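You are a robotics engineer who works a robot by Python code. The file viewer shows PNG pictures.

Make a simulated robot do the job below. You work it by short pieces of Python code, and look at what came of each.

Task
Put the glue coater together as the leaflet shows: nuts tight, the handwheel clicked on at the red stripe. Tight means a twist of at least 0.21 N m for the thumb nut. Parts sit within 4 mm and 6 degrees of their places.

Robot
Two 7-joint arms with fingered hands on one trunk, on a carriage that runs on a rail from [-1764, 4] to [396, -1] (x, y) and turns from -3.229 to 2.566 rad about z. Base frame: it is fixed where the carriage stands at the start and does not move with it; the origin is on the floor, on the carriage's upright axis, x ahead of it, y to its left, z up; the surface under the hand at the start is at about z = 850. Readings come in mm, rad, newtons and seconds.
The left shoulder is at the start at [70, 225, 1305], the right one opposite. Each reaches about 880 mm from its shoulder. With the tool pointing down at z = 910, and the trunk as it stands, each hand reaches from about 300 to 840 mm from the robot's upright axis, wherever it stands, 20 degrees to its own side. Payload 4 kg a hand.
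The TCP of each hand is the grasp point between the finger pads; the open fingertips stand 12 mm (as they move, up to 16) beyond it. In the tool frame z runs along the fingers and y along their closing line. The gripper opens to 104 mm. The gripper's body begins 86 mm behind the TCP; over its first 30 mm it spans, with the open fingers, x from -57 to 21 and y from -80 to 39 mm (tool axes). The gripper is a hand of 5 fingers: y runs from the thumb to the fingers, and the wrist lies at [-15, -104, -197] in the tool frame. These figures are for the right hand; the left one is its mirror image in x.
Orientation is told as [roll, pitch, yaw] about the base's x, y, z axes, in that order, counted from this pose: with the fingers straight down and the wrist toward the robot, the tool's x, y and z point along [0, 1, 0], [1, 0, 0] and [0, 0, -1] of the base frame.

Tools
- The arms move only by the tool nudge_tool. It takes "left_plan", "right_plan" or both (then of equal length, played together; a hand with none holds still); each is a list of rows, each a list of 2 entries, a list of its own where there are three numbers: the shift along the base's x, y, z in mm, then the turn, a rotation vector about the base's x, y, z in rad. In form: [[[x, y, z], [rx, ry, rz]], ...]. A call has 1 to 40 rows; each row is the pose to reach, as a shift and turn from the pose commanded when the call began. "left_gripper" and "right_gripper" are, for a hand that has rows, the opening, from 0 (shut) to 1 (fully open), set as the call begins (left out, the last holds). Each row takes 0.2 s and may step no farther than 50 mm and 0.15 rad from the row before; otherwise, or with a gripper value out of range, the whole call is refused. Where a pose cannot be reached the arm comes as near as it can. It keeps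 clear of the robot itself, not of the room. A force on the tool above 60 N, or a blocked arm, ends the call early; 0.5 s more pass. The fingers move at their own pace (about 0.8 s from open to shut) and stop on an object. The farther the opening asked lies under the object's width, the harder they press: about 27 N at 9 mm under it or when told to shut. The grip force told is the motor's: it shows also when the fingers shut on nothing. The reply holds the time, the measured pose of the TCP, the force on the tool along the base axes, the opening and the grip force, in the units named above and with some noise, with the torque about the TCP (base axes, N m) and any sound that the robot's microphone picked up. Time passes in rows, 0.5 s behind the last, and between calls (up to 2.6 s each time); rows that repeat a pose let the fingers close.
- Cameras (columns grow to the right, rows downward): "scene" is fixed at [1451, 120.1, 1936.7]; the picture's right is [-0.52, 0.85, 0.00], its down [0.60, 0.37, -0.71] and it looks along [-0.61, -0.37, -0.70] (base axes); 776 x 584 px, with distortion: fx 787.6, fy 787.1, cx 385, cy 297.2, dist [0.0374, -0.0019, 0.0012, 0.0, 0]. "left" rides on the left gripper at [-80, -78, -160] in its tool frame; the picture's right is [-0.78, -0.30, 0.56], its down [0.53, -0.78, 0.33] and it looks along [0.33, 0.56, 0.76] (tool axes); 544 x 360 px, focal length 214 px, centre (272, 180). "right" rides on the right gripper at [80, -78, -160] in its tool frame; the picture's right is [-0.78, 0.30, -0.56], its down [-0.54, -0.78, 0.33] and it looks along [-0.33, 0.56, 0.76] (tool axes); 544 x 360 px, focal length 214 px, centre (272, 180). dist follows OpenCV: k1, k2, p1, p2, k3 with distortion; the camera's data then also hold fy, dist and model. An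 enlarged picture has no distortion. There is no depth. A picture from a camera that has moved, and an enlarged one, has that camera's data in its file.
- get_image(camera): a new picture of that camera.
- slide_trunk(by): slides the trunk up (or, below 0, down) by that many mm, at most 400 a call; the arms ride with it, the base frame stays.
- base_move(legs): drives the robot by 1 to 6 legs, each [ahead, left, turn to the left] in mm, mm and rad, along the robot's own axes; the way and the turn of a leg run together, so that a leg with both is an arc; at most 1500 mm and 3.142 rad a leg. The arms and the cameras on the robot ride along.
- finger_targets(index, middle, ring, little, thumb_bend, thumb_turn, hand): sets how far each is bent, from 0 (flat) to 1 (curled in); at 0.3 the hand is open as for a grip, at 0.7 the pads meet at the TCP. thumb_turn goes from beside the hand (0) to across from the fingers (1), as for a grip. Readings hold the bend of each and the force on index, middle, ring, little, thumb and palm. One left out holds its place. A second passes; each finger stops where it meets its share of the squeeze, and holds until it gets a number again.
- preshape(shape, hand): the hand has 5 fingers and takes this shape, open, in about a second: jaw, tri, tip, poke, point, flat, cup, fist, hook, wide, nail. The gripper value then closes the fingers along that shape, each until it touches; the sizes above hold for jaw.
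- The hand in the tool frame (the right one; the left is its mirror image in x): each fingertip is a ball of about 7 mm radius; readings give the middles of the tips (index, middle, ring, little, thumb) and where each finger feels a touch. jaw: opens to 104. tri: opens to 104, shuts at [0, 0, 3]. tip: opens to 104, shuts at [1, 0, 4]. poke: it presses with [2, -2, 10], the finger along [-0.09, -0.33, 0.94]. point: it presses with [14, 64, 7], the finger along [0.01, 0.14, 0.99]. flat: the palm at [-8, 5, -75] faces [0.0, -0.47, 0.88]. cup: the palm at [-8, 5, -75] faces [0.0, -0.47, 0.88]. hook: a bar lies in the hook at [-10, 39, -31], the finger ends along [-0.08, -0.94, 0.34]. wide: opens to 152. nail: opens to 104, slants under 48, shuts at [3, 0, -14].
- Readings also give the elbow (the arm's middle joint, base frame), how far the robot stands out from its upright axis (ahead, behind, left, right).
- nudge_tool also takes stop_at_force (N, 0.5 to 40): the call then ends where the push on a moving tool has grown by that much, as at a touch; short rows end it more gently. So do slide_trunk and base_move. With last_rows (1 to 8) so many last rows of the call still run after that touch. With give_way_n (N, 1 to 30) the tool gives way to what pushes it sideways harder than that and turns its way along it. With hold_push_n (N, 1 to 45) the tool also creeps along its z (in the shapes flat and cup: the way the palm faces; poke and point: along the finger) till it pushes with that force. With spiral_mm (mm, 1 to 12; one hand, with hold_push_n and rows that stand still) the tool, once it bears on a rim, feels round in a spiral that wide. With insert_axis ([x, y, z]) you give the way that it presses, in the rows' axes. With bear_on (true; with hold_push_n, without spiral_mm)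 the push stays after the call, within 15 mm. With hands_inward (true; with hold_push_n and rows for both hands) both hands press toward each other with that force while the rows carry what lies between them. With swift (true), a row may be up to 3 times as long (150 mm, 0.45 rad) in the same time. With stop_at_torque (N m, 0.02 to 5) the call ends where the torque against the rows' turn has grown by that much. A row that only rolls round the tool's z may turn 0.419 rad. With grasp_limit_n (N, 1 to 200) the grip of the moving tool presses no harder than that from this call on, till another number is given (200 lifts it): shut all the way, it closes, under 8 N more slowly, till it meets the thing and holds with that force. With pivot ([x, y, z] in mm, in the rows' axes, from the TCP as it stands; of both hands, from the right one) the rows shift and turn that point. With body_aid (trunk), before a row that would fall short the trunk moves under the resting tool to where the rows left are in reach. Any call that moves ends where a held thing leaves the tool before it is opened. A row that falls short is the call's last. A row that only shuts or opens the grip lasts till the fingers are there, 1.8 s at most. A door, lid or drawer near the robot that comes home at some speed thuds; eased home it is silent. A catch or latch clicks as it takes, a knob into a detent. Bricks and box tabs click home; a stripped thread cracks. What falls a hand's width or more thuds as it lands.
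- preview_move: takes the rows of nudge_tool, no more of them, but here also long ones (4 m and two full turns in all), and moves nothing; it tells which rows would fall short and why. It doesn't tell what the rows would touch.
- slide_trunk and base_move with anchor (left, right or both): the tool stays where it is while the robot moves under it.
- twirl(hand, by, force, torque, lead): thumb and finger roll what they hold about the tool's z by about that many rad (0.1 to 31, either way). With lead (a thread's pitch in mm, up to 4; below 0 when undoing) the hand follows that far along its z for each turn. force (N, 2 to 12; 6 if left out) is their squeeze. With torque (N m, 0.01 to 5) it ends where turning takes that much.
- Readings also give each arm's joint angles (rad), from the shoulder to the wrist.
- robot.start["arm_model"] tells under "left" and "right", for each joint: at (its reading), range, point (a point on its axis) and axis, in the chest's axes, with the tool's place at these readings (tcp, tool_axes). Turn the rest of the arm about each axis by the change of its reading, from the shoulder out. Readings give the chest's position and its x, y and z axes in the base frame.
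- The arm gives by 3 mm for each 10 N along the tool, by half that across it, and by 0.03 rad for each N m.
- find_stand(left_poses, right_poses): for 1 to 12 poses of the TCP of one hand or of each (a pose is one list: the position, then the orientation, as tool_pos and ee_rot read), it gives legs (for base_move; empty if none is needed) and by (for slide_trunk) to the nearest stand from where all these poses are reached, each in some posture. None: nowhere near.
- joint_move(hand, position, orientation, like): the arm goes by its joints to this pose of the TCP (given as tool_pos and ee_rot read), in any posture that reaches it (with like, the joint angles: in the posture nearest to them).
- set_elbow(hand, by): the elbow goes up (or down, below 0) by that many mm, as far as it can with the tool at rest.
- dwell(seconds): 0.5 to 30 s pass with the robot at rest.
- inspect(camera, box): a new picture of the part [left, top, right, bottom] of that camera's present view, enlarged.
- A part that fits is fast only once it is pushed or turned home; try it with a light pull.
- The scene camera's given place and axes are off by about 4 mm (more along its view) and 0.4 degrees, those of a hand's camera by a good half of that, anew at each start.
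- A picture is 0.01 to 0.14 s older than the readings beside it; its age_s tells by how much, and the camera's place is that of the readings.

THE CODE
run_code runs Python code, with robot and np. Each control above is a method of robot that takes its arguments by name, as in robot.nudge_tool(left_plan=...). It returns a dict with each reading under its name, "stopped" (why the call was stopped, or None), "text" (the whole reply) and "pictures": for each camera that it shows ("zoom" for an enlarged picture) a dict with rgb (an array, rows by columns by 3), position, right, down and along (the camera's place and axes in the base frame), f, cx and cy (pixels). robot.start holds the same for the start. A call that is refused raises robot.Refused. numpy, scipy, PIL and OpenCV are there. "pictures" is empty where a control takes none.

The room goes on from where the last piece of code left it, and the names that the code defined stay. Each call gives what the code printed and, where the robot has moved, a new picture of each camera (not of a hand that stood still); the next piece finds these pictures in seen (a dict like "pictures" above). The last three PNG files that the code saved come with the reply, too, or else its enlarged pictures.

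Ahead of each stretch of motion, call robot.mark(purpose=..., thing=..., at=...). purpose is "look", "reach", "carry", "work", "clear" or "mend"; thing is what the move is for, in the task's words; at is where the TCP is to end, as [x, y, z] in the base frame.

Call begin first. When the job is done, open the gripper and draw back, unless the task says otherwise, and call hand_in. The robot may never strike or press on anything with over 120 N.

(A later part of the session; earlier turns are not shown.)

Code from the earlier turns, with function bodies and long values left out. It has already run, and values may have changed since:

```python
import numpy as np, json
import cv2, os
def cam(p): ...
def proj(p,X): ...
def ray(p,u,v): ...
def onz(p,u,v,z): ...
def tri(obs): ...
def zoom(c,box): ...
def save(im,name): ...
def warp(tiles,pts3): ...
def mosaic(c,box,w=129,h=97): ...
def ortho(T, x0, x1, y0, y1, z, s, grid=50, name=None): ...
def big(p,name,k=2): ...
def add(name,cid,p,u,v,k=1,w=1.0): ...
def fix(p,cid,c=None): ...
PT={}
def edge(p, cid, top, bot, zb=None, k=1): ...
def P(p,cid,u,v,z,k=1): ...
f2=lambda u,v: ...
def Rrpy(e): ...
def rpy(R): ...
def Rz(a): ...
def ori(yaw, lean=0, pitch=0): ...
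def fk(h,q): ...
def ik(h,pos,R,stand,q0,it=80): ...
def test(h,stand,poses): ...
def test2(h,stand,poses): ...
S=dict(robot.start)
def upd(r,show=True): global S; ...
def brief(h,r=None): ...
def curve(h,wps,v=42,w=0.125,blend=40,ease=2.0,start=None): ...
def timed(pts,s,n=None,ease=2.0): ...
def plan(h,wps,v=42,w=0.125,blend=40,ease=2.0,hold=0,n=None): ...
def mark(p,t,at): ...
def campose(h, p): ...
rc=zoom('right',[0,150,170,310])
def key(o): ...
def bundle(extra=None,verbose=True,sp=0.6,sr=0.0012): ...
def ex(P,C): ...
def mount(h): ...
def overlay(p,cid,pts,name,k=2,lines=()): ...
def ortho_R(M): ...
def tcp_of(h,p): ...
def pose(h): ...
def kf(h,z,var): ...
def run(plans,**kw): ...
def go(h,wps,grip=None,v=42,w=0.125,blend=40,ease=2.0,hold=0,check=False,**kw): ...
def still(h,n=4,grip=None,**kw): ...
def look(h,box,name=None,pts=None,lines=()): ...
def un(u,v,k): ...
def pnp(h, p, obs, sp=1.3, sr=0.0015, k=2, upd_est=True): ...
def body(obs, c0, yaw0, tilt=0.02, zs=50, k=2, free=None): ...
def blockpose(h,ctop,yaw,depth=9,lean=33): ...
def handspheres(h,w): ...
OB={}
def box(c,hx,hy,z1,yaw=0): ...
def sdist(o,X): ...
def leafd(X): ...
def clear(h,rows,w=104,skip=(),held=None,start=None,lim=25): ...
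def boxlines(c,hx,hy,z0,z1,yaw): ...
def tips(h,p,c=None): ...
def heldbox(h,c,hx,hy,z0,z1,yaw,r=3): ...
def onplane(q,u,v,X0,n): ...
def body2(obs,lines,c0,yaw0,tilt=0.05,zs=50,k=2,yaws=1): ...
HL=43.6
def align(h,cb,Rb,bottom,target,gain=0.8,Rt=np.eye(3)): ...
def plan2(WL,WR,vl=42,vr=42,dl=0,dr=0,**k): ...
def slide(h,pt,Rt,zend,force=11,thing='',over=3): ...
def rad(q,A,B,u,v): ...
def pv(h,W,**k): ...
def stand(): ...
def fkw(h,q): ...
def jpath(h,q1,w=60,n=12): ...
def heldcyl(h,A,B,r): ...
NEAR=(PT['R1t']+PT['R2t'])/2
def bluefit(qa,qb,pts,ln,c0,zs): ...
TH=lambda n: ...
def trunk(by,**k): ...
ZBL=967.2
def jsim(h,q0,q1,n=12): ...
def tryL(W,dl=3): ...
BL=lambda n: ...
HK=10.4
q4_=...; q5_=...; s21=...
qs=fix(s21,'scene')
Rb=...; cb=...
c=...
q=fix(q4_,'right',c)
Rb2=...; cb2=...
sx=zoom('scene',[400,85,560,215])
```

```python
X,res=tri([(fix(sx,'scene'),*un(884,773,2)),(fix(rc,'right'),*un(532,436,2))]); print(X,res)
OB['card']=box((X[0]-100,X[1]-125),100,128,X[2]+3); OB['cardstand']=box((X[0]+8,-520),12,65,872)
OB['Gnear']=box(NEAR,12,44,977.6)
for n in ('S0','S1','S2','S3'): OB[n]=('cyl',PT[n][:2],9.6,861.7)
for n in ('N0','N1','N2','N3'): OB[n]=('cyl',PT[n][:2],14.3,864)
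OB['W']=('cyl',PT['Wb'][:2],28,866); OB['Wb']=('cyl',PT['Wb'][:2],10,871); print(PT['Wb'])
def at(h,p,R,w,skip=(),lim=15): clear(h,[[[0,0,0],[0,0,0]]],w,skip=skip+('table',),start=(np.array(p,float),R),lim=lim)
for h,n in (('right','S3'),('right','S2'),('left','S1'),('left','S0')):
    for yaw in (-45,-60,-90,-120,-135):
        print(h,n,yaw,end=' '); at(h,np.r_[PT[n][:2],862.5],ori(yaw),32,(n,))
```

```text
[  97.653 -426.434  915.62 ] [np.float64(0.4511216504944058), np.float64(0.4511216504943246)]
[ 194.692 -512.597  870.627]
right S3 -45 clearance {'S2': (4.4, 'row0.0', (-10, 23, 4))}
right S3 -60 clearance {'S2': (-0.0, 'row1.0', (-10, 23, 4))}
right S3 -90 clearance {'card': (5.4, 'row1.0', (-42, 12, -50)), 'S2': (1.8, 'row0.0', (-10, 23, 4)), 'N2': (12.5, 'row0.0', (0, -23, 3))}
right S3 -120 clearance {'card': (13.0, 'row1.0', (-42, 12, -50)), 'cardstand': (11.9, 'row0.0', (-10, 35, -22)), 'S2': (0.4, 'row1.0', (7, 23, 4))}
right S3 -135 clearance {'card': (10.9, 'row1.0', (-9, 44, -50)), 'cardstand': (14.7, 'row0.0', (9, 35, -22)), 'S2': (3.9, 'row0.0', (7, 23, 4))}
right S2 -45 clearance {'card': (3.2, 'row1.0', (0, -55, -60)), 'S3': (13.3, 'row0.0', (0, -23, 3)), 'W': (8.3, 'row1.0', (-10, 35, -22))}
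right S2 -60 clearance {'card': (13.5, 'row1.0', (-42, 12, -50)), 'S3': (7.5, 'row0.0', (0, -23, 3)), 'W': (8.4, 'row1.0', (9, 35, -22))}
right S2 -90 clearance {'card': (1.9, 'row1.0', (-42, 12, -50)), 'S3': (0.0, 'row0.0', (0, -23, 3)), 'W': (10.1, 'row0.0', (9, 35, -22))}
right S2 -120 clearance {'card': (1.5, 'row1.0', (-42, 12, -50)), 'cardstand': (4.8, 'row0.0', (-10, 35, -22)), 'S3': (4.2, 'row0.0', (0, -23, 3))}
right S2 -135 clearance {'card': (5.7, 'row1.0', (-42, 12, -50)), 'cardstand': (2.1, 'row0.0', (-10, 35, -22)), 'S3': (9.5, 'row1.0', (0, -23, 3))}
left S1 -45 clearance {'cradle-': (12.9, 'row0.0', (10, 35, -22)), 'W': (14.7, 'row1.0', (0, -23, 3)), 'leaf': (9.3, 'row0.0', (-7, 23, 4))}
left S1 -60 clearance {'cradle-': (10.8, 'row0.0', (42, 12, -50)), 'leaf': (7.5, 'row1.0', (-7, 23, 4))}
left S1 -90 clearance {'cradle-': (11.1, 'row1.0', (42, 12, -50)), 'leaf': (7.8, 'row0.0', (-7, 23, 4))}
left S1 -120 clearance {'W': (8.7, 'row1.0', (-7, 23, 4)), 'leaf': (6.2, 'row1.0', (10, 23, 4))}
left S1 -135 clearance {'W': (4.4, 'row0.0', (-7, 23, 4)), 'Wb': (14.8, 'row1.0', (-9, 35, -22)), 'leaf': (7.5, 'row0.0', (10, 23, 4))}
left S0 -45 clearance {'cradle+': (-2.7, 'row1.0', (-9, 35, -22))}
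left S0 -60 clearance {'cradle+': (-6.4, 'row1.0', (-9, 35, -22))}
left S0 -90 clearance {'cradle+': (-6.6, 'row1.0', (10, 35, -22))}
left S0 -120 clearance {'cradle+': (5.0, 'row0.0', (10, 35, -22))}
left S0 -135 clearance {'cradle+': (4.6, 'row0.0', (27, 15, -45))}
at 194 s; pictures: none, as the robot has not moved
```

```python
st_=stand()
test2('left',st_,[(f'S0 {y}',np.r_[PT['S0'][:2],862],ori(y)) for y in (-10,-25,-150)]+[(f'S1 {y}',np.r_[PT['S1'][:2],862],ori(y)) for y in (-50,-70,-90,-110)]+[(f'N1 {y}',np.r_[PT['N1'][:2],862],ori(y)) for y in (-60,-90,-120)]+[(f'N0 {y}',np.r_[PT['N0'][:2],862],ori(y)) for y in (-60,-90,-120)]+[(f'R4 {y}',(884,-417,1020),ori(y)) for y in (-30,-55,-70)]+[(f'R3 {y}',(884,-357,1020),ori(y)) for y in (-30,-55,-70)])
test2('right',st_,[(f'S3 {y}',np.r_[PT['S3'][:2],862],ori(y)) for y in (-35,-45,-135)]+[(f'S2 {y}',np.r_[PT['S2'][:2],862],ori(y)) for y in (-60,)]+[(f'N3 {y}',np.r_[PT['N3'][:2],862],ori(y)) for y in (-20,-45,-90)]+[(f'N2 {y}',np.r_[PT['N2'][:2],862],ori(y)) for y in (-20,-45,-90)]+[(f'R2 {y}',(675,-417,1020),ori(y)) for y in (-20,-45,-60)]+[(f'R1 {y}',(675,-357,1020),ori(y)) for y in (-20,-45,-60)])
qs=fix(s21,'scene'); p=np.array([675.3,-386.6,1027.5])
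for nm,u,v,x in (('itip',277,402,15),('iDIP',258,333,19),('iPIP',268,212,21),('mPIP',252,75,0),('thIP',915,541,10),('thMCP',910,345,0)): print(nm,onplane(qs,*un(u,v,2),p+[x,0,0],np.array([1,0,0.]))-p)
```

```text
left -80 1386.9 S0 -10:0.18 S0 -25:0.27 S0 -150:0.73 S1 -50:0.02(X212) S1 -70:0.02(X62) S1 -90:0.10 S1 -110:0.20 N1 -60:0.02(X132) N1 -90:0.09 N1 -120:0.23 N0 -60:0.02(X14) N0 -90:0.19 N0 -120:0.34 R4 -30:0.55 R4 -55:0.53 R4 -70:0.56 R3 -30:0.38 R3 -55:0.38 R3 -70:0.41
right -80 1386.9 S3 -35:0.69 S3 -45:0.64 S3 -135:0.54 S2 -60:0.68 N3 -20:0.52 N3 -45:0.44 N3 -90:0.34 N2 -20:0.62 N2 -45:0.52 N2 -90:0.40 R2 -20:0.40 R2 -45:0.34 R2 -60:0.28 R1 -20:0.38 R1 -45:0.31 R1 -60:0.24
itip [ 15.    -46.788  -0.512]
iDIP [ 19.    -46.391  16.06 ]
iPIP [ 21.    -42.092  42.199]
mPIP [  0.    -58.729  42.847]
thIP [10.    52.409 19.693]
thMCP [ 0.    45.474 43.99 ]
at 194 s; pictures: none, as the robot has not moved
```

```python
mark('clear','second black strap',[674,-387,979])
r=still('right',1,grip=0.97)
def sp(n,z): return np.r_[PT[n][:2],z]
p,R=pose('right')
WR=[(p+[-5,0,62],R,35),((450,-410,1010),ori(-65),100),(sp('S3',960)+[25,0,0],ori(-40),60),(sp('S3',890),ori(-40))]
for y,yaw,pt_ in ((-330,-70,-10),(-320,-60,-10),(-340,-60,-20),(-330,-50,0)):
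    WL=[((780,y-10,1052),ori(yaw,5,pt_),100),((600,y,1035),ori(-35,0,pt_/2),80),(sp('S0',950)+[8,5,0],ori(-20),40),(sp('S0',890),ori(-20))]
    a,b,t=tryL(WL,5); print(y,yaw,pt_,len(a),t)
clear('left',a,97); clear('right',b,97)
```

```text
t=199.2 right pos [ 673.4 -386.6  980.1] rpy° [ -0.1  -0.7 -90.1] F [-0.1, -0.2, -0.1] T [0.01, 0.03, 0.01] w 94.2 grip 0.1 ff [0.1, 0.0, 0.1, 0.0, 0.1, 0.0] stopped: None
   >> ["right joints allow a turn about the tool's z of: [0.0, -1.571]"]
   est [ 673.6 -387.   979. ]
-330 -70 -10 20 OK
-320 -60 -10 20 OK
-340 -60 -20 21 OK
-330 -50 0 21 OK
clearance {'R1': (5.0, 'row15.4', (10, 55, 4)), 'cradle+': (22.4, 'row21.0', (-7, 55, 4))}
clearance {'R1': (13.0, 'row0.8', (0, -55, 3)), 'R2': (11.1, 'row0.0', (11, 44, -50)), 'Gnear': (2.7, 'row0.2', (0, -55, 3)), 'N1': (16.0, 'row17.0', (7, 55, 4)), 'W': (24.4, 'row17.0', (-10, 55, 4))}
at 199 s; pictures: scene, right
```

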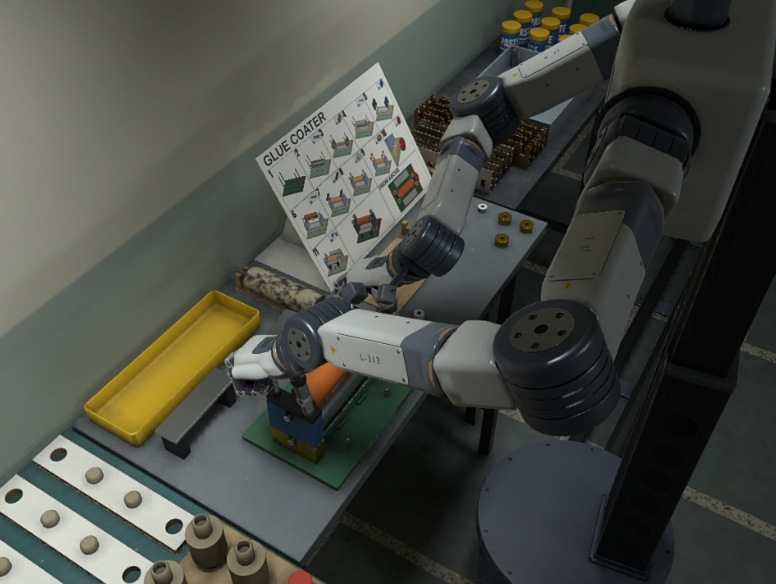

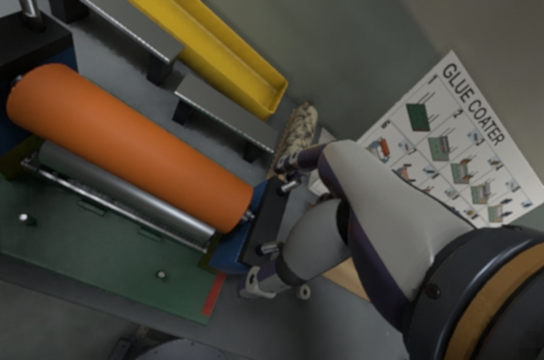

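```python
WL=[((780,-335,1055),ori(-62,5,-12),100),((570,-335,1045),ori(-33,0,-5),60),(sp('S0',950)+[5,3,0],ori(-20),40),(sp('S0',890),ori(-20))]
a,b,t=tryL(WL,5); print(t); clear('left',a,32)
if t=='OK':
    mark('reach','white spacers',sp('S0',890))
    r=run({'left':(a,0.31),'right':(b,None)}); print(S['left_joint angles'],S['right_joint angles'],S['left_fingertips'])
    u1=look('left',[200,100,440,330],'a.png',[PT[n] for n in PT if n[0] in 'SNRD'])
    u2=look('right',[100,100,380,340],'b.png',[PT[n] for n in PT if n[0] in 'SNW'])
```

```text
OK
clearance {'cradle+': (16.1, 'row20.0', (-9, 35, -22)), 'S0': (19.6, 'row20.0', (0, -23, 3))}
t=206.6 left pos [ 516.6 -372.8  889.3] rpy° [ -0.4   0.  -20.1] F [0.9, -0.3, 0.0] T [0.0, -0.04, 0.02] w 33.1 grip 0.1 ff [0.1, 0.1, 0.0, 0.1, 0.0, 0.0] stopped: None
   >> ["left joints allow a turn about the tool's z of: [5.76, -0.175]", "right joints allow a turn about the tool's z of: [2.793, -0.349]"]
   est [ 516.5 -372.7  889.6]
t=206.6 right pos [ 156.1 -414.5  889.9] rpy° [ -0.3  -0.2 -40.2] F [-0.7, 0.7, 0.6] T [0.0, 0.02, 0.0] w 94.2 grip 0.1 ff [0.0, 0.0, 0.0, 0.0, 0.1, 0.1] stopped: None
   >> ["left joints allow a turn about the tool's z of: [5.76, -0.175]", "right joints allow a turn about the tool's z of: [2.793, -0.349]"]
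   est [ 156.5 -415.   889.9]
[0.045, -0.019, -0.794, 1.707, -0.634, -1.881, 1.688] [1.018, 1.302, -1.998, 1.934, 0.14, -0.206, 0.967] [[-8.7, 22.7, 3.9], [9.7, 23.1, 4.4], [24.6, -7.1, -54.6], [35.5, -7.7, -62.1], [0.7, -23.8, 3.2]]
at 207 s; pictures: scene, right, left, a.png, b.png
```

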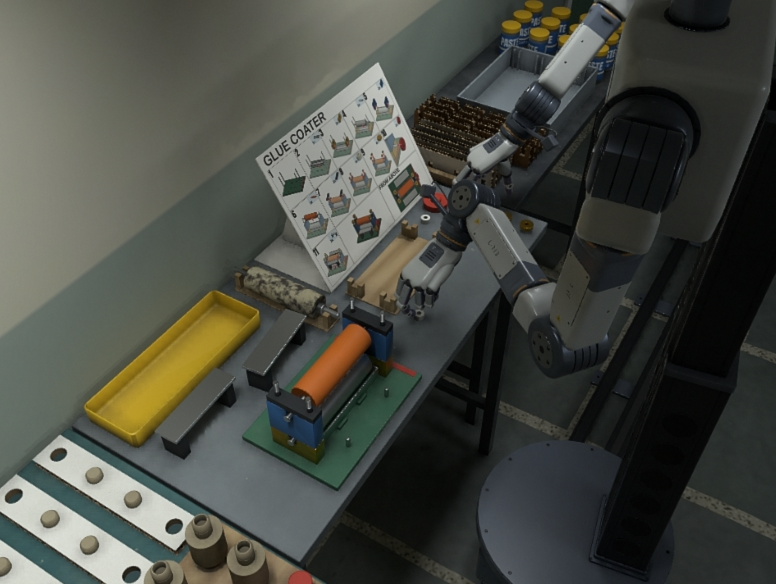

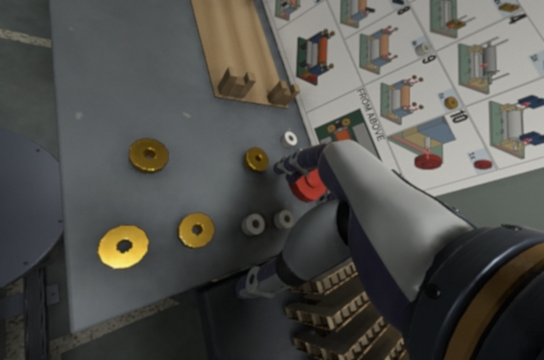

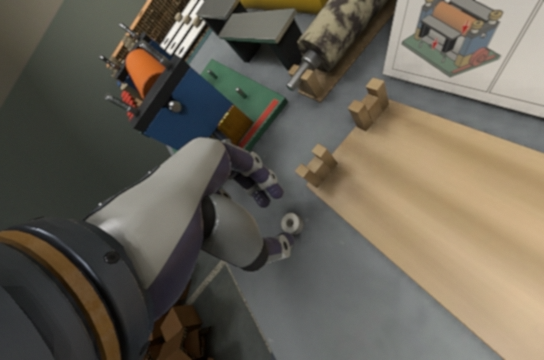

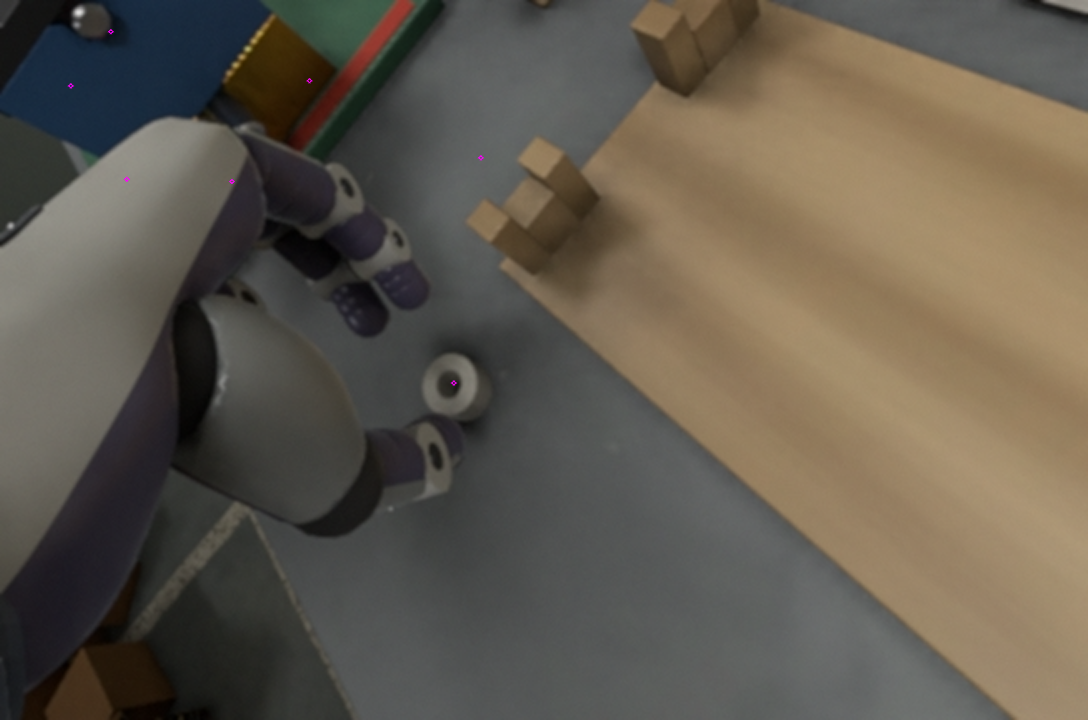

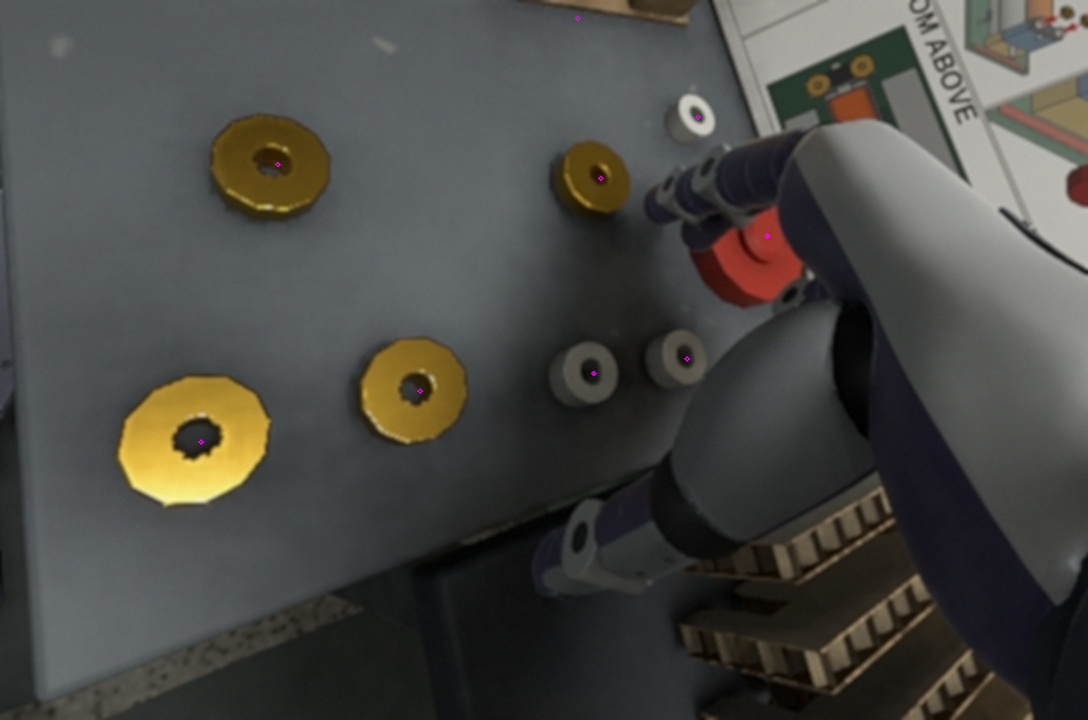

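```python
import inspect as _i
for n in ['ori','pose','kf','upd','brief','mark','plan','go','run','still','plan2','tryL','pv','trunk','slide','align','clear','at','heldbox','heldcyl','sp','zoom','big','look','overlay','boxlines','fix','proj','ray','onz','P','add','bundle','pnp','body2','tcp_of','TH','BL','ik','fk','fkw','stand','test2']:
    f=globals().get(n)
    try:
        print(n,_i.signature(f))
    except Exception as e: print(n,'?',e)
print(brief('left')); print(brief('right'))
print(list(OB.keys()))
print({k:np.round(v,1).tolist() for k,v in PT.items()})
print(S.keys())
```

```text
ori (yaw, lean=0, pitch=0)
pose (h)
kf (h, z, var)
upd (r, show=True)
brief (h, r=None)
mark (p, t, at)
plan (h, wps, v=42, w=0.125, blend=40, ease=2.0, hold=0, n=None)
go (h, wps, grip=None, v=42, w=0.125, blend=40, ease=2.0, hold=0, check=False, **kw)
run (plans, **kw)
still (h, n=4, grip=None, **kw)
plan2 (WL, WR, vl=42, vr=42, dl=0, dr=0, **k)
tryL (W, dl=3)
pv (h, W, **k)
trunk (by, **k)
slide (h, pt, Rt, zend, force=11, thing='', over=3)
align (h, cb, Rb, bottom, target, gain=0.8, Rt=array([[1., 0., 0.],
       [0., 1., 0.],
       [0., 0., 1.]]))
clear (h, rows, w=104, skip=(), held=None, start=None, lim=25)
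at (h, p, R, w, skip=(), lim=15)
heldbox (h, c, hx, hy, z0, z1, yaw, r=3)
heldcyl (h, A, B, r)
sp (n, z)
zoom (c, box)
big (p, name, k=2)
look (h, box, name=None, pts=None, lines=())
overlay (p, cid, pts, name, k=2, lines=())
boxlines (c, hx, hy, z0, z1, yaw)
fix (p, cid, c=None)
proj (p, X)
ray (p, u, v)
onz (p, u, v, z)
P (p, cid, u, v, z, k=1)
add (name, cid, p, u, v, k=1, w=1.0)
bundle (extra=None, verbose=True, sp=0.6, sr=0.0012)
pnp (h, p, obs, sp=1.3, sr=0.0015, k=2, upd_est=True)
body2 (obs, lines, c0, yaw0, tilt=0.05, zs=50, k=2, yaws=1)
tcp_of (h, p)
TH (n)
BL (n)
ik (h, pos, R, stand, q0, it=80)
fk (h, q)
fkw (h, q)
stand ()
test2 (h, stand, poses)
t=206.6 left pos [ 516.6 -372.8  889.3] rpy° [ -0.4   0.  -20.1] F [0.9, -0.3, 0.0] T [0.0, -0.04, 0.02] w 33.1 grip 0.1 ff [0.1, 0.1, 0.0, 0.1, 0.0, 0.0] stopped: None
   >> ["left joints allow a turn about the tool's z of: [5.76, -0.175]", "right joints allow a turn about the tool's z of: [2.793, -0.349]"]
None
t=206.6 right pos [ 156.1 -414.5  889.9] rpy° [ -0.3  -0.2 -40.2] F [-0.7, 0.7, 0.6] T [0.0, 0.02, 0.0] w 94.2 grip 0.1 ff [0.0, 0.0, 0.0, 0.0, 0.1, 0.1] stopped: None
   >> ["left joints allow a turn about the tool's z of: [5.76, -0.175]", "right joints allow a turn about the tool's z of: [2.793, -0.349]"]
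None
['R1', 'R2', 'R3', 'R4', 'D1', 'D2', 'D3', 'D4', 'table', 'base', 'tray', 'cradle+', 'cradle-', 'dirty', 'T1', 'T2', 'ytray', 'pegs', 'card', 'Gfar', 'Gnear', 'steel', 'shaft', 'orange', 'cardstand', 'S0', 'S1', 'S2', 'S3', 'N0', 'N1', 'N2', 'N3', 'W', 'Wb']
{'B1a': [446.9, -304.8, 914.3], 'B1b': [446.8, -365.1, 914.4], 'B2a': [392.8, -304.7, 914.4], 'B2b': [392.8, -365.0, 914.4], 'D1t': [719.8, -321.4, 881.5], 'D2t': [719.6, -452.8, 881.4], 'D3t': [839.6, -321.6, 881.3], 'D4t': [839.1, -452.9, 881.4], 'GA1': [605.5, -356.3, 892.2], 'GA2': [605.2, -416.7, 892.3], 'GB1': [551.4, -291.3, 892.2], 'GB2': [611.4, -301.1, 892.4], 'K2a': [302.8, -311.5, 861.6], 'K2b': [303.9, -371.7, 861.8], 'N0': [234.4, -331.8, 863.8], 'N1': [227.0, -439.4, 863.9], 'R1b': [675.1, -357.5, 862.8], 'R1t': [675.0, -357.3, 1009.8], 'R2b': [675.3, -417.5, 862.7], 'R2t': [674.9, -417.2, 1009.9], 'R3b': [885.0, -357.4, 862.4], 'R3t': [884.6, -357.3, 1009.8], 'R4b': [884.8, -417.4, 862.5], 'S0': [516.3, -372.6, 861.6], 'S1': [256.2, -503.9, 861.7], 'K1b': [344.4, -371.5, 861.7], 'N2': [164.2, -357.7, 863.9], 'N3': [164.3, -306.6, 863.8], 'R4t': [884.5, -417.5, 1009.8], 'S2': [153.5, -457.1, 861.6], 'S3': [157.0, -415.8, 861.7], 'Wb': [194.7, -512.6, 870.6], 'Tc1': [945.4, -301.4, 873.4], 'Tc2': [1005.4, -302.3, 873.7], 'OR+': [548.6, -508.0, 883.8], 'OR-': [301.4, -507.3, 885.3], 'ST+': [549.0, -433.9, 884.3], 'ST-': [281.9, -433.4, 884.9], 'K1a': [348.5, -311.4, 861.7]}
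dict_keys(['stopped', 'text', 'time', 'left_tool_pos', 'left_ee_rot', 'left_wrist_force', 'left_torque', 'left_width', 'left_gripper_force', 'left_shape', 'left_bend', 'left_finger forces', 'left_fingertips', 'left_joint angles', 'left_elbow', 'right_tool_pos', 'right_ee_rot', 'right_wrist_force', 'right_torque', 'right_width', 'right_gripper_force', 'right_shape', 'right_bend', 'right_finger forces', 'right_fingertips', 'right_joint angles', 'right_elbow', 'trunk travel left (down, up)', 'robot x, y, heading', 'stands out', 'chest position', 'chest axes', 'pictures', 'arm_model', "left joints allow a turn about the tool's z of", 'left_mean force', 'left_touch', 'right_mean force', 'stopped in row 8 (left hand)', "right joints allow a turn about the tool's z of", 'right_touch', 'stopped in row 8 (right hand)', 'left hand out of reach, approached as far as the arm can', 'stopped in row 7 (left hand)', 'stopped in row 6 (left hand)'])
at 207 s; pictures: none, as the robot has not moved
```

```python
uL=look('left',[200,100,440,330],'uL.png')
uR=look('right',[100,100,380,340],'uR.png')
import dis,types
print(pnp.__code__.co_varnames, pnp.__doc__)
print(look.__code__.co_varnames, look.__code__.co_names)
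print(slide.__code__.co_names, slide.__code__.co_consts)
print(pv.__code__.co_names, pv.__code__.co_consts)
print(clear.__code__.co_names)
print(OB['S0'],OB['N0'],OB['T1'])
```

```text
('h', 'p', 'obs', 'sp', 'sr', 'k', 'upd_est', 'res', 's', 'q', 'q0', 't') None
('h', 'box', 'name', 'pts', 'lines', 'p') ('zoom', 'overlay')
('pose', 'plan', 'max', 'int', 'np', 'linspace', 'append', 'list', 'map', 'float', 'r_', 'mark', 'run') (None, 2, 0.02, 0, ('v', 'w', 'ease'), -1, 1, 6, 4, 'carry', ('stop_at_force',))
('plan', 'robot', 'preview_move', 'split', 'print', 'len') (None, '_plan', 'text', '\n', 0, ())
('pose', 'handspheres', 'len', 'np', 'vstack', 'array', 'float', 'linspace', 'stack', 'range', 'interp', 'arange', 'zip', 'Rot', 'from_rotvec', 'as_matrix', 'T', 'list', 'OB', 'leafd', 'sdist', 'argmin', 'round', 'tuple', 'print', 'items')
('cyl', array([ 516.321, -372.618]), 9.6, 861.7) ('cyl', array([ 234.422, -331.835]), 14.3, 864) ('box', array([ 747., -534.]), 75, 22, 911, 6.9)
at 210 s; pictures: uL.png, uR.png
```

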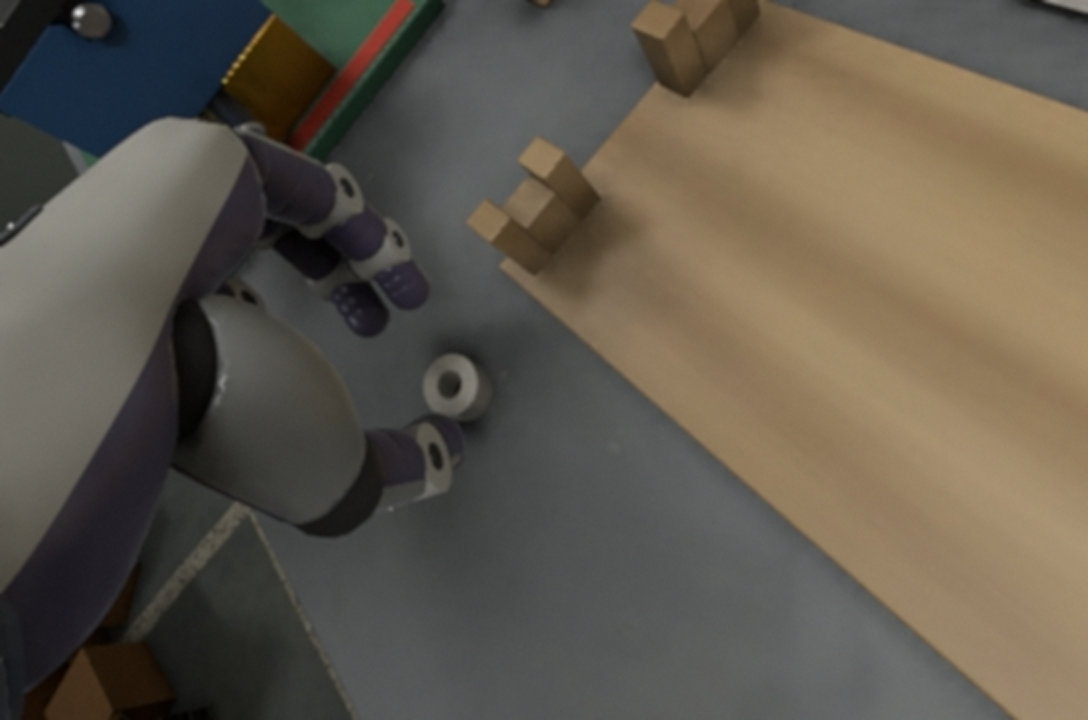

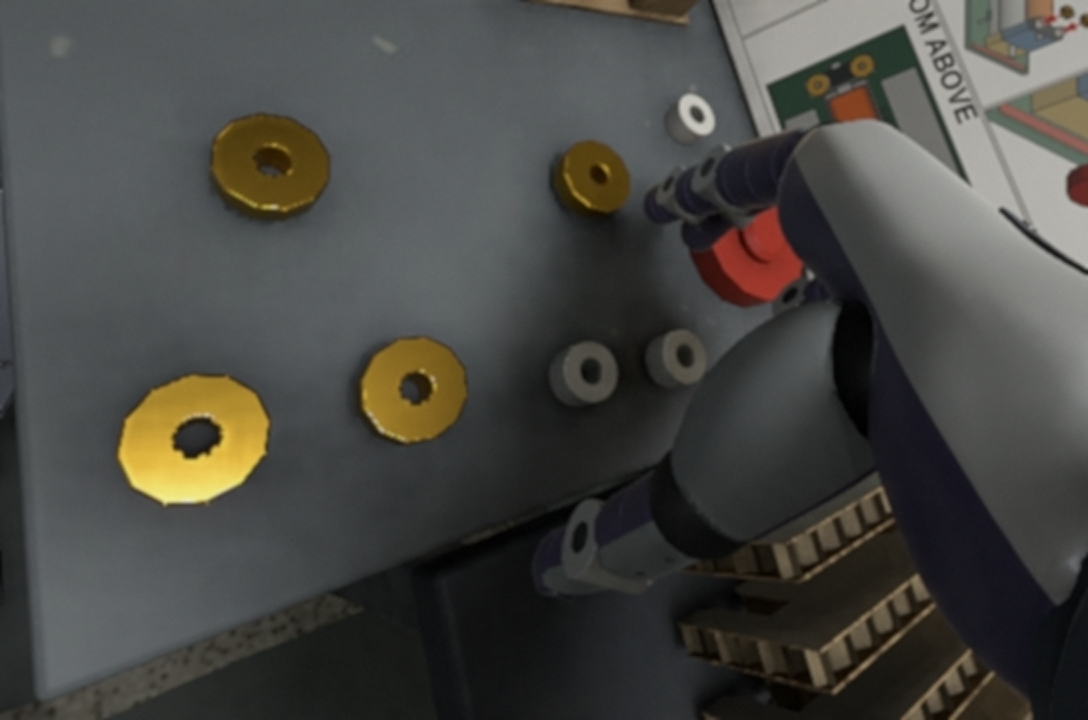

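```python
c=pnp('right',uR,[(uR,'S3',592,370),(uR,'S2',685,355),(uR,'N0',272,159),(uR,'N1',598,174),(uR,'N2',416,387),(uR,'N3',197,437),(uR,'S1',696,114)])
print(c); print(pose('right')[0], pose('left')[0])
print(P(uL,'left',449,383,861.7,2))
for h in ['left','right']:
    p,R=pose(h)
    ft=np.array(S[h+'_fingertips']); print(h, np.round(ft,1).tolist())
    print(np.round((ft-np.array(S[h+'_tool_pos']))@R,1).tolist())
print(S['text'])
```

```text
pnp [0.6 1.1 0.6] [-0.3  0.4  0.3] res [0.3 0.1 0.4 0.1 0.1 0.3 0.2] tcp [ 156.1 -414.9  889.4]
[-1.373  2.038 -2.008  0.004 -0.001  0.   ]
[ 156.223 -414.974  889.568] [ 516.481 -372.722  889.598]
[ 517.592 -371.266  861.7  ]
left [[-8.7, 22.7, 3.9], [9.7, 23.1, 4.4], [24.6, -7.1, -54.6], [35.5, -7.7, -62.1], [0.7, -23.8, 3.2]]
[[197.0, -629.3, 884.0], [203.7, -612.1, 883.5], [180.8, -587.7, 942.7], [184.1, -577.3, 950.1], [156.5, -604.4, 885.0]]
right [[9.2, 57.4, 3.7], [-9.0, 57.9, 3.4], [-25.2, -6.6, -55.2], [-35.2, -7.9, -62.0], [0.8, -57.4, 2.1]]
[[270.3, -419.3, 883.6], [258.9, -433.5, 883.9], [199.5, -404.5, 942.9], [192.1, -411.3, 949.7], [177.2, -351.7, 885.9]]
time: 206.6
left_tool_pos: [516.6, -372.8, 889.3]
left_ee_rot: [-0.007, 0.0, -0.351]
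left_wrist_force: [0.9, -0.3, 0.0]
left_torque: [0.0, -0.04, 0.02]
left_width: 33.1
left_gripper_force: 0.1
left_shape: tri
left_bend: [0.58, 0.57, 0.95, 0.96, 0.57, 1.0]
left_finger forces: [0.1, 0.1, 0.0, 0.1, 0.0, 0.0]
left_fingertips: [[-8.7, 22.7, 3.9], [9.7, 23.1, 4.4], [24.6, -7.1, -54.6], [35.5, -7.7, -62.1], [0.7, -23.8, 3.2]]
left_joint angles: [0.045, -0.019, -0.794, 1.707, -0.634, -1.881, 1.688]
left_elbow: [614.1, -66.5, 1045.7]
right_tool_pos: [156.1, -414.5, 889.9]
right_ee_rot: [-0.005, -0.003, -0.701]
right_wrist_force: [-0.7, 0.7, 0.6]
right_torque: [0.0, 0.02, 0.0]
right_width: 94.2
right_gripper_force: 0.1
right_shape: tri
right_bend: [0.32, 0.31, 0.95, 0.96, 0.35, 0.97]
right_finger forces: [0.0, 0.0, 0.0, 0.0, 0.1, 0.1]
right_fingertips: [[9.2, 57.4, 3.7], [-9.0, 57.9, 3.4], [-25.2, -6.6, -55.2], [-35.2, -7.9, -62.0], [0.8, -57.4, 2.1]]
right_joint angles: [1.018, 1.302, -1.998, 1.934, 0.14, -0.206, 0.967]
right_elbow: [-120.1, -245.2, 1322.9]
left joints allow a turn about the tool's z of: [5.76, -0.175]
right joints allow a turn about the tool's z of: [2.793, -0.349]
trunk travel left (down, up): [-882.0, 58.0]
robot x, y, heading: [396.5, -2.4, -1.404]
stands out: [438.0, 522.0, 290.0, 2367.0]
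chest position: [396.2, 0.5, 1386.7]
chest axes: [[0.1646, -0.9864, 0.0], [0.9864, 0.1646, -0.0001], [0.0001, 0.0, 1.0]]
at 210 s; pictures: none, as the robot has not moved
```

```python
tl=tcp_of('left',uL); print(tl)
rel=P(uL,'left',449,383,861.7,2)-np.array(tl[0] if isinstance(tl,tuple) else tl); print(rel)
pL,RL=pose('left'); pR,RR=pose('right')
def gripxy(c,yaw,off=1.0):
    return np.array([c[0]-off*np.cos(np.radians(yaw)),c[1]-off*np.sin(np.radians(yaw))])
cL=(pL[:2]+rel[:2])*0.6+0.4*PT['S0'][:2]; print(cL)
gL=np.r_[gripxy(cL,-20),862.6]; gR=np.r_[gripxy(PT['S3'],-40),862.6]
print(gL,gR)
a=plan('left',[(gL,ori(-20))],v=7,n=6); b=plan('right',[(gR,ori(-40))],v=7,n=6)
print(np.round(np.array(a).reshape(-1,6),3)); print(np.round(np.array(b).reshape(-1,6),3))
```

```text
(array([ 517.469, -372.198,  889.634]), array([[ 0.345,  0.938,  0.   ],
       [ 0.938, -0.345, -0.004],
       [-0.004,  0.002, -1.   ]]))
[  0.123   0.932 -27.934]
[ 516.491 -372.121]
[ 515.551 -371.779  862.6  ] [ 156.258 -415.124  862.6  ]
[[ -0.058   0.059  -1.687   0.     -0.      0.   ]
 [ -0.232   0.236  -6.75    0.002  -0.001   0.   ]
 [ -0.465   0.472 -13.499   0.003  -0.001   0.001]
 [ -0.697   0.707 -20.249   0.005  -0.002   0.001]
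 [ -0.872   0.884 -25.311   0.006  -0.002   0.002]
 [ -0.93    0.943 -26.998   0.007  -0.002   0.002]]
[[  0.002  -0.009  -1.685   0.     -0.      0.   ]
 [  0.009  -0.038  -6.742   0.001  -0.      0.001]
 [  0.017  -0.075 -13.484   0.003  -0.      0.001]
 [  0.026  -0.113 -20.226   0.004  -0.001   0.002]
 [  0.033  -0.141 -25.282   0.005  -0.001   0.003]
 [  0.035  -0.151 -26.968   0.006  -0.001   0.003]]
at 210 s; pictures: none, as the robot has not moved
```

```python
mark('reach','white spacers',gL)
r=run({'left':(a,None),'right':(b,0.31)},stop_at_force=10)
ok=(r['stopped'] is None)
print(pose('left')[0],pose('right')[0])
```

```text
t=211.6 left pos [ 516.1 -372.3  862.5] rpy° [  0.1   0.1 -19.9] F [0.5, 0.1, 1.3] T [0.0, 0.0, 0.04] w 33.1 grip 0.1 ff [0.0, 0.6, 0.0, 0.0, 0.0, 0.0] stopped: None
   >> ["left joints allow a turn about the tool's z of: [5.76, -0.175]", "right joints allow a turn about the tool's z of: [2.793, -4.712]"]
   est [ 515.8 -372.   862.6]
t=211.6 right pos [ 157.3 -416.   862.2] rpy° [ -0.1   0.3 -40.2] F [-0.4, 0.5, 1.0] T [-0.03, -0.08, 0.01] w 32.6 grip 0.0 ff [1.0, 0.1, 0.0, 0.0, 0.0, 0.0] stopped: None
   >> ["left joints allow a turn about the tool's z of: [5.76, -0.175]", "right joints allow a turn about the tool's z of: [2.793, -4.712]"]
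   est [ 156.5 -415.4  862.5]
[ 515.791 -372.007  862.556] [ 156.547 -415.368  862.489]
at 212 s; pictures: scene, right, left
```

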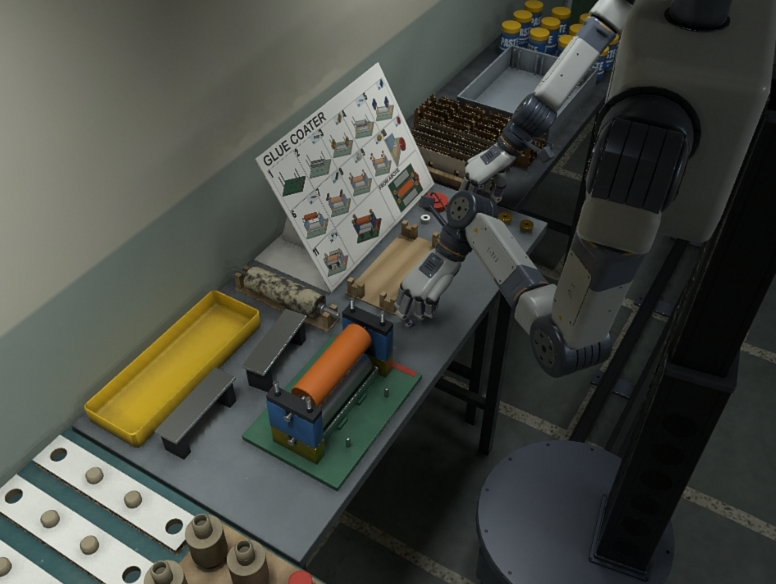

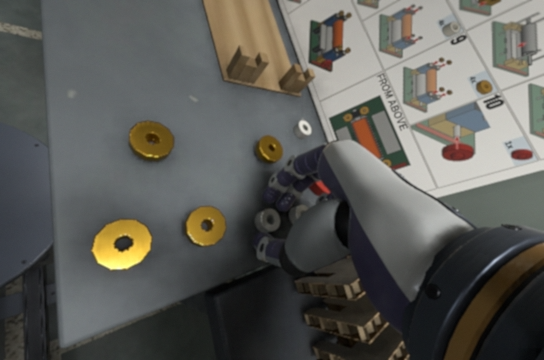

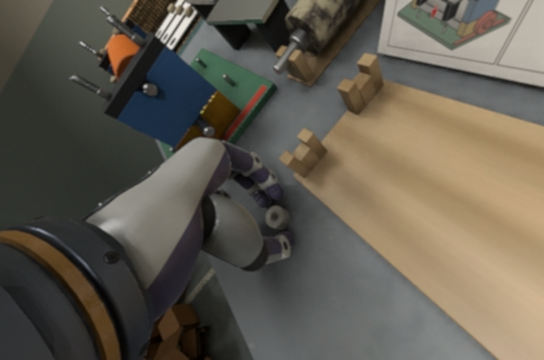

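```python
mark('reach','white spacers',gL)
z=[[[0,0,0.4],[0,0,0]]]*4
r=run({'left':(z,0.0),'right':(z,0.0)},grasp_limit_n=10)
for h in ['left','right']: print(h,S[h+'_fingertips'],S[h+'_finger forces'])
uL=look('left',[220,160,340,270],'uL.png')
uR=look('right',[210,160,330,270],'uR.png')
```

```text
t=213.5 left pos [ 515.6 -373.6  864.8] rpy° [  0.1   0.2 -19.9] F [-0.6, -0.8, 1.7] T [0.0, 0.0, -0.04] w 9.1 grip 8.0 ff [3.0, 5.2, 0.1, 0.0, 8.0, 0.0] stopped: None
   >> ["left joints allow a turn about the tool's z of: [5.76, -0.175]", "right joints allow a turn about the tool's z of: [2.793, -4.712]"]
   est [ 515.7 -372.5  863.5]
t=213.5 right pos [ 157.6 -415.2  862.8] rpy° [ -0.1   0.3 -40.2] F [-1.0, -0.4, 2.8] T [-0.03, -0.01, 0.01] w 6.4 grip 9.8 ff [7.5, 2.7, 0.0, 0.0, 8.7, 0.0] stopped: None
   >> ["left joints allow a turn about the tool's z of: [5.76, -0.175]", "right joints allow a turn about the tool's z of: [2.793, -4.712]"]
   est [ 156.8 -415.3  862.9]
left [[-8.7, 9.1, 4.5], [8.6, 12.6, 4.0], [25.2, -7.5, -62.2], [35.5, -8.2, -68.0], [-1.4, -14.5, 2.9]] [3.0, 5.2, 0.1, 0.0, 8.0, 0.0]
right [[8.5, 9.5, 5.1], [-8.5, 9.2, 2.6], [-24.4, -7.3, -62.9], [-35.7, -8.4, -68.0], [-0.6, -14.6, 3.4]] [7.5, 2.7, 0.0, 0.0, 8.7, 0.0]
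at 214 s; pictures: scene, right, left, uL.png, uR.png
```

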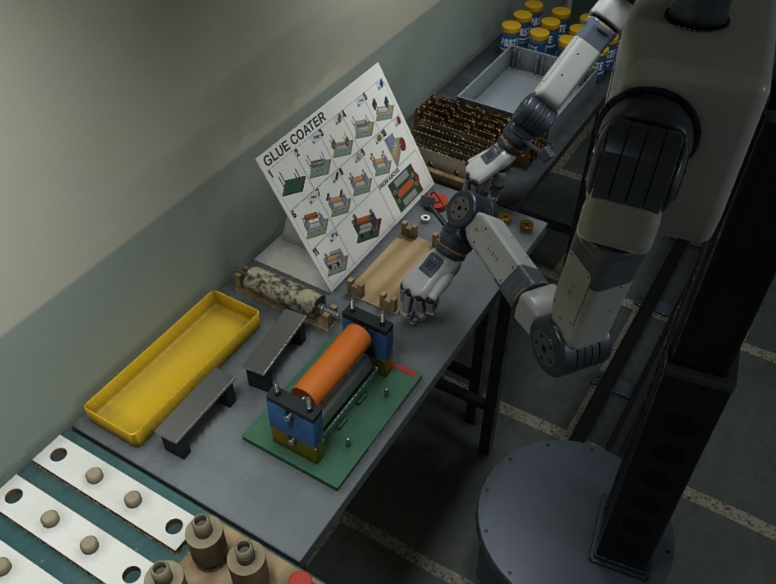

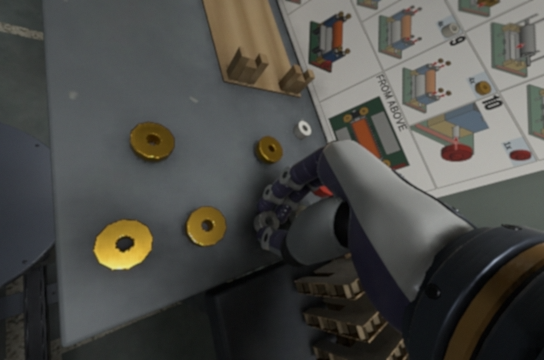

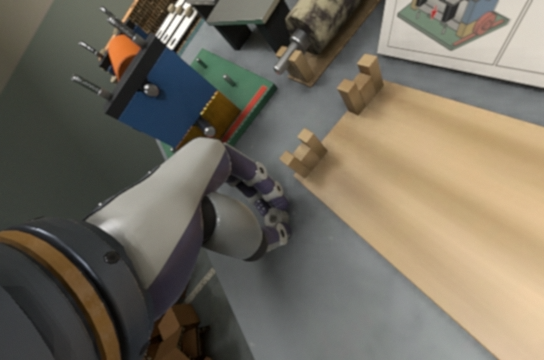

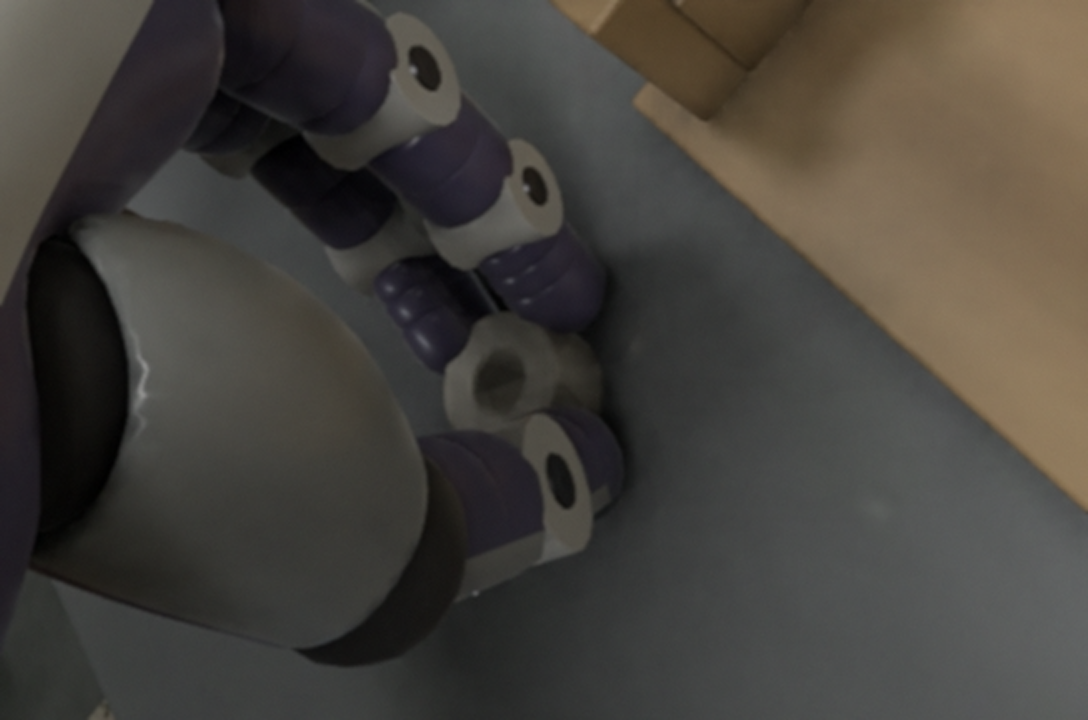

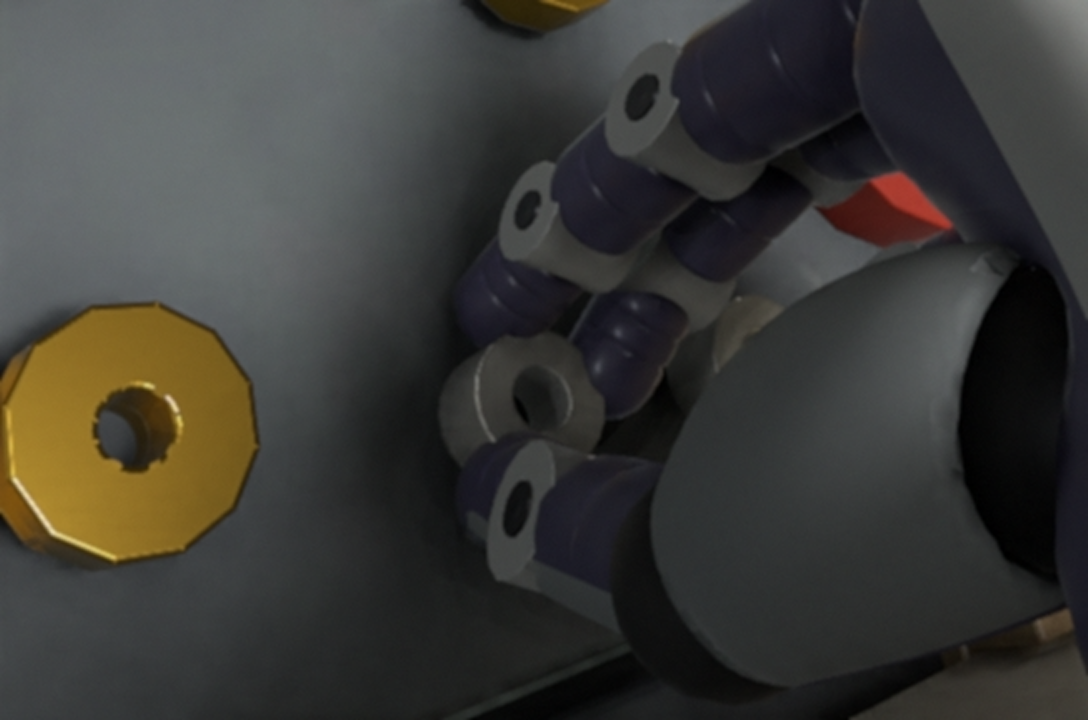

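```python
pL,RL=pose('left'); pR,RR=pose('right')
def hov(rod,yaw,z,off=(0,0)):
    R=ori(yaw); return np.r_[np.array(PT[rod+'t'][:2])-(R@np.r_[off,0])[:2],z]
hL=hov('R4',-55,1029,(1.0,-0.3)); hR=hov('R2',-45,1029,(0.1,-1.1))
WL=[(pL+[0,0,45],ori(-20),20),(np.array([590,-375,1045.]),ori(-30)),(np.array([790,-395,1065.]),ori(-48)),(hL+[0,0,22],ori(-55),15),(hL,ori(-55))]
WR=[(pR+[0,0,45],ori(-40),20),(np.array([380,-400,1000.]),ori(-42)),(np.array([600,-412,1062.]),ori(-45)),(hR+[0,0,22],ori(-45),15),(hR,ori(-45))]
a,b,ok=tryL(WL,0); print(len(a),ok)
print(np.round(np.array(a).reshape(-1,6)[:6],2)); print(np.round(np.array(b).reshape(-1,6)[:6],2))
clear('left',a,w=10,skip=('S0','table'))
clear('right',b,w=10,skip=('S3','table'))
pv('left',WL+[(hL+[0,0,-40],ori(-55))])
```

```text
17 OK
[[  0.     0.     9.8   -0.    -0.    -0.  ]
 [  1.26  -0.04  39.14  -0.    -0.    -0.  ]
 [ 16.38  -0.55  75.09  -0.    -0.    -0.04]
 [ 35.12  -1.18 109.53  -0.    -0.    -0.08]
 [ 53.87  -1.8  143.97  -0.    -0.    -0.13]
 [ 79.09  -3.3  173.4   -0.    -0.    -0.18]]
[[  0.     0.    10.07  -0.    -0.     0.  ]
 [  3.35   0.23  39.73  -0.    -0.01   0.  ]
 [ 36.87   2.53  60.22  -0.    -0.01  -0.  ]
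 [ 74.01   5.08  75.55  -0.    -0.01  -0.01]
 [111.15   7.63  90.88  -0.    -0.01  -0.01]
 [148.29  10.18 106.21  -0.    -0.01  -0.02]]
clearance {'R4': (8.0, 'row17.0', (0, -12, 3)), 'cradle+': (9.2, 'row0.8', (-9, 35, -22))}
clearance {'R2': (7.6, 'row17.0', (0, -12, 3)), 'S2': (9.4, 'row0.0', (-10, 12, 4)), 'N1': (20.8, 'row0.0', (9, 35, -22))}
16 every row is in reach
at 214 s; pictures: scene
```

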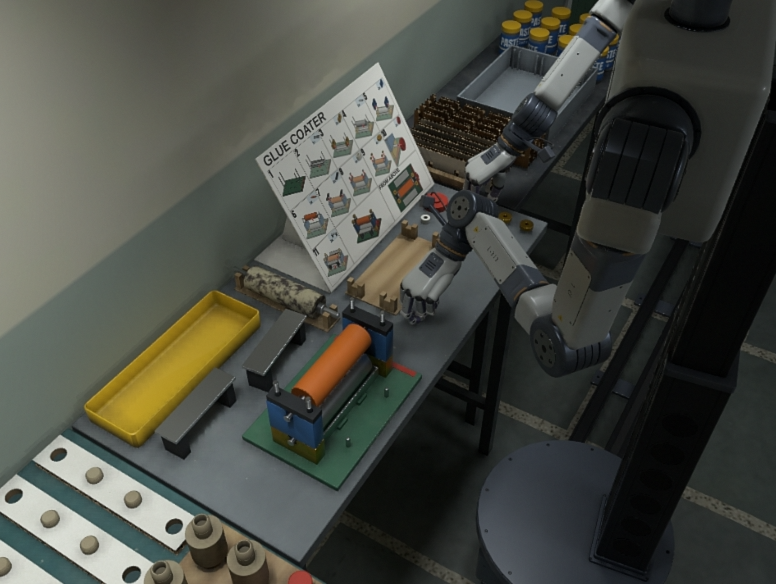

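```python
def prev2(a,b):
    t=robot.preview_move(left_plan=a,right_plan=b)['text']; print(len(a),t[:600]); return t
o=plan2(WL,WR,ease=3.0); a,b=o[0],o[1]
t=prev2(a,b)
if 'every row is in reach' in t:
    mark('carry','white spacers',hL)
    r=run({'left':(a,None),'right':(b,None)})
    print(S['left_joint angles'],S['right_joint angles'])
    uL=look('left',[200,130,380,290],'uL.png')
    uR=look('right',[170,130,350,290],'uR.png')
```

```text
18 every row is in reach
left fingertips at the last pose, as now bent (base frame): [[882.0, -431.0, 1024.0], [899.0, -424.0, 1024.0], [900.0, -399.0, 1090.0], [909.0, -392.0, 1096.0], [875.0, -408.0, 1025.0]]
right fingertips at the last pose, as now bent (base frame): [[689.0, -419.0, 1024.0], [676.0, -431.0, 1026.0], [653.0, -430.0, 1091.0], [645.0, -438.0, 1096.0], [665.0, -409.0, 1025.0]]
t=217.7 left pos [ 884.4 -418.8 1028. ] rpy° [  0.2  -0.1 -54.9] F [-0.1, -0.8, -0.2] T [0.02, 0.01, 0.01] w 10.4 grip 10.4 ff [3.4, 7.4, 0.0, 0.1, 10.3, 0.0] stopped: None
   >> ["left joints allow a turn about the tool's z of: [3.84, -1.745]", "right joints allow a turn about the tool's z of: [0.698, -1.92]"]
   est [ 884.2 -418.6 1028.4]
t=217.7 right pos [ 676.6 -418.7 1029.5] rpy° [  0.2  -0.3 -44.9] F [0.2, -0.1, -1.2] T [0.02, -0.01, 0.01] w 8.0 grip 10.2 ff [6.7, 4.4, 0.0, 0.0, 8.8, 0.1] stopped: None
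   >> ["left joints allow a turn about the tool's z of: [3.84, -1.745]", "right joints allow a turn about the tool's z of: [0.698, -1.92]"]
   est [ 676.1 -418.4 1029.3]
[0.045, 0.452, 0.202, 1.997, 0.223, -1.494, 0.401] [1.131, -0.059, -1.607, 1.538, 0.564, -1.21, 1.103]
at 218 s; pictures: scene, right, left, uL.png, uR.png
```

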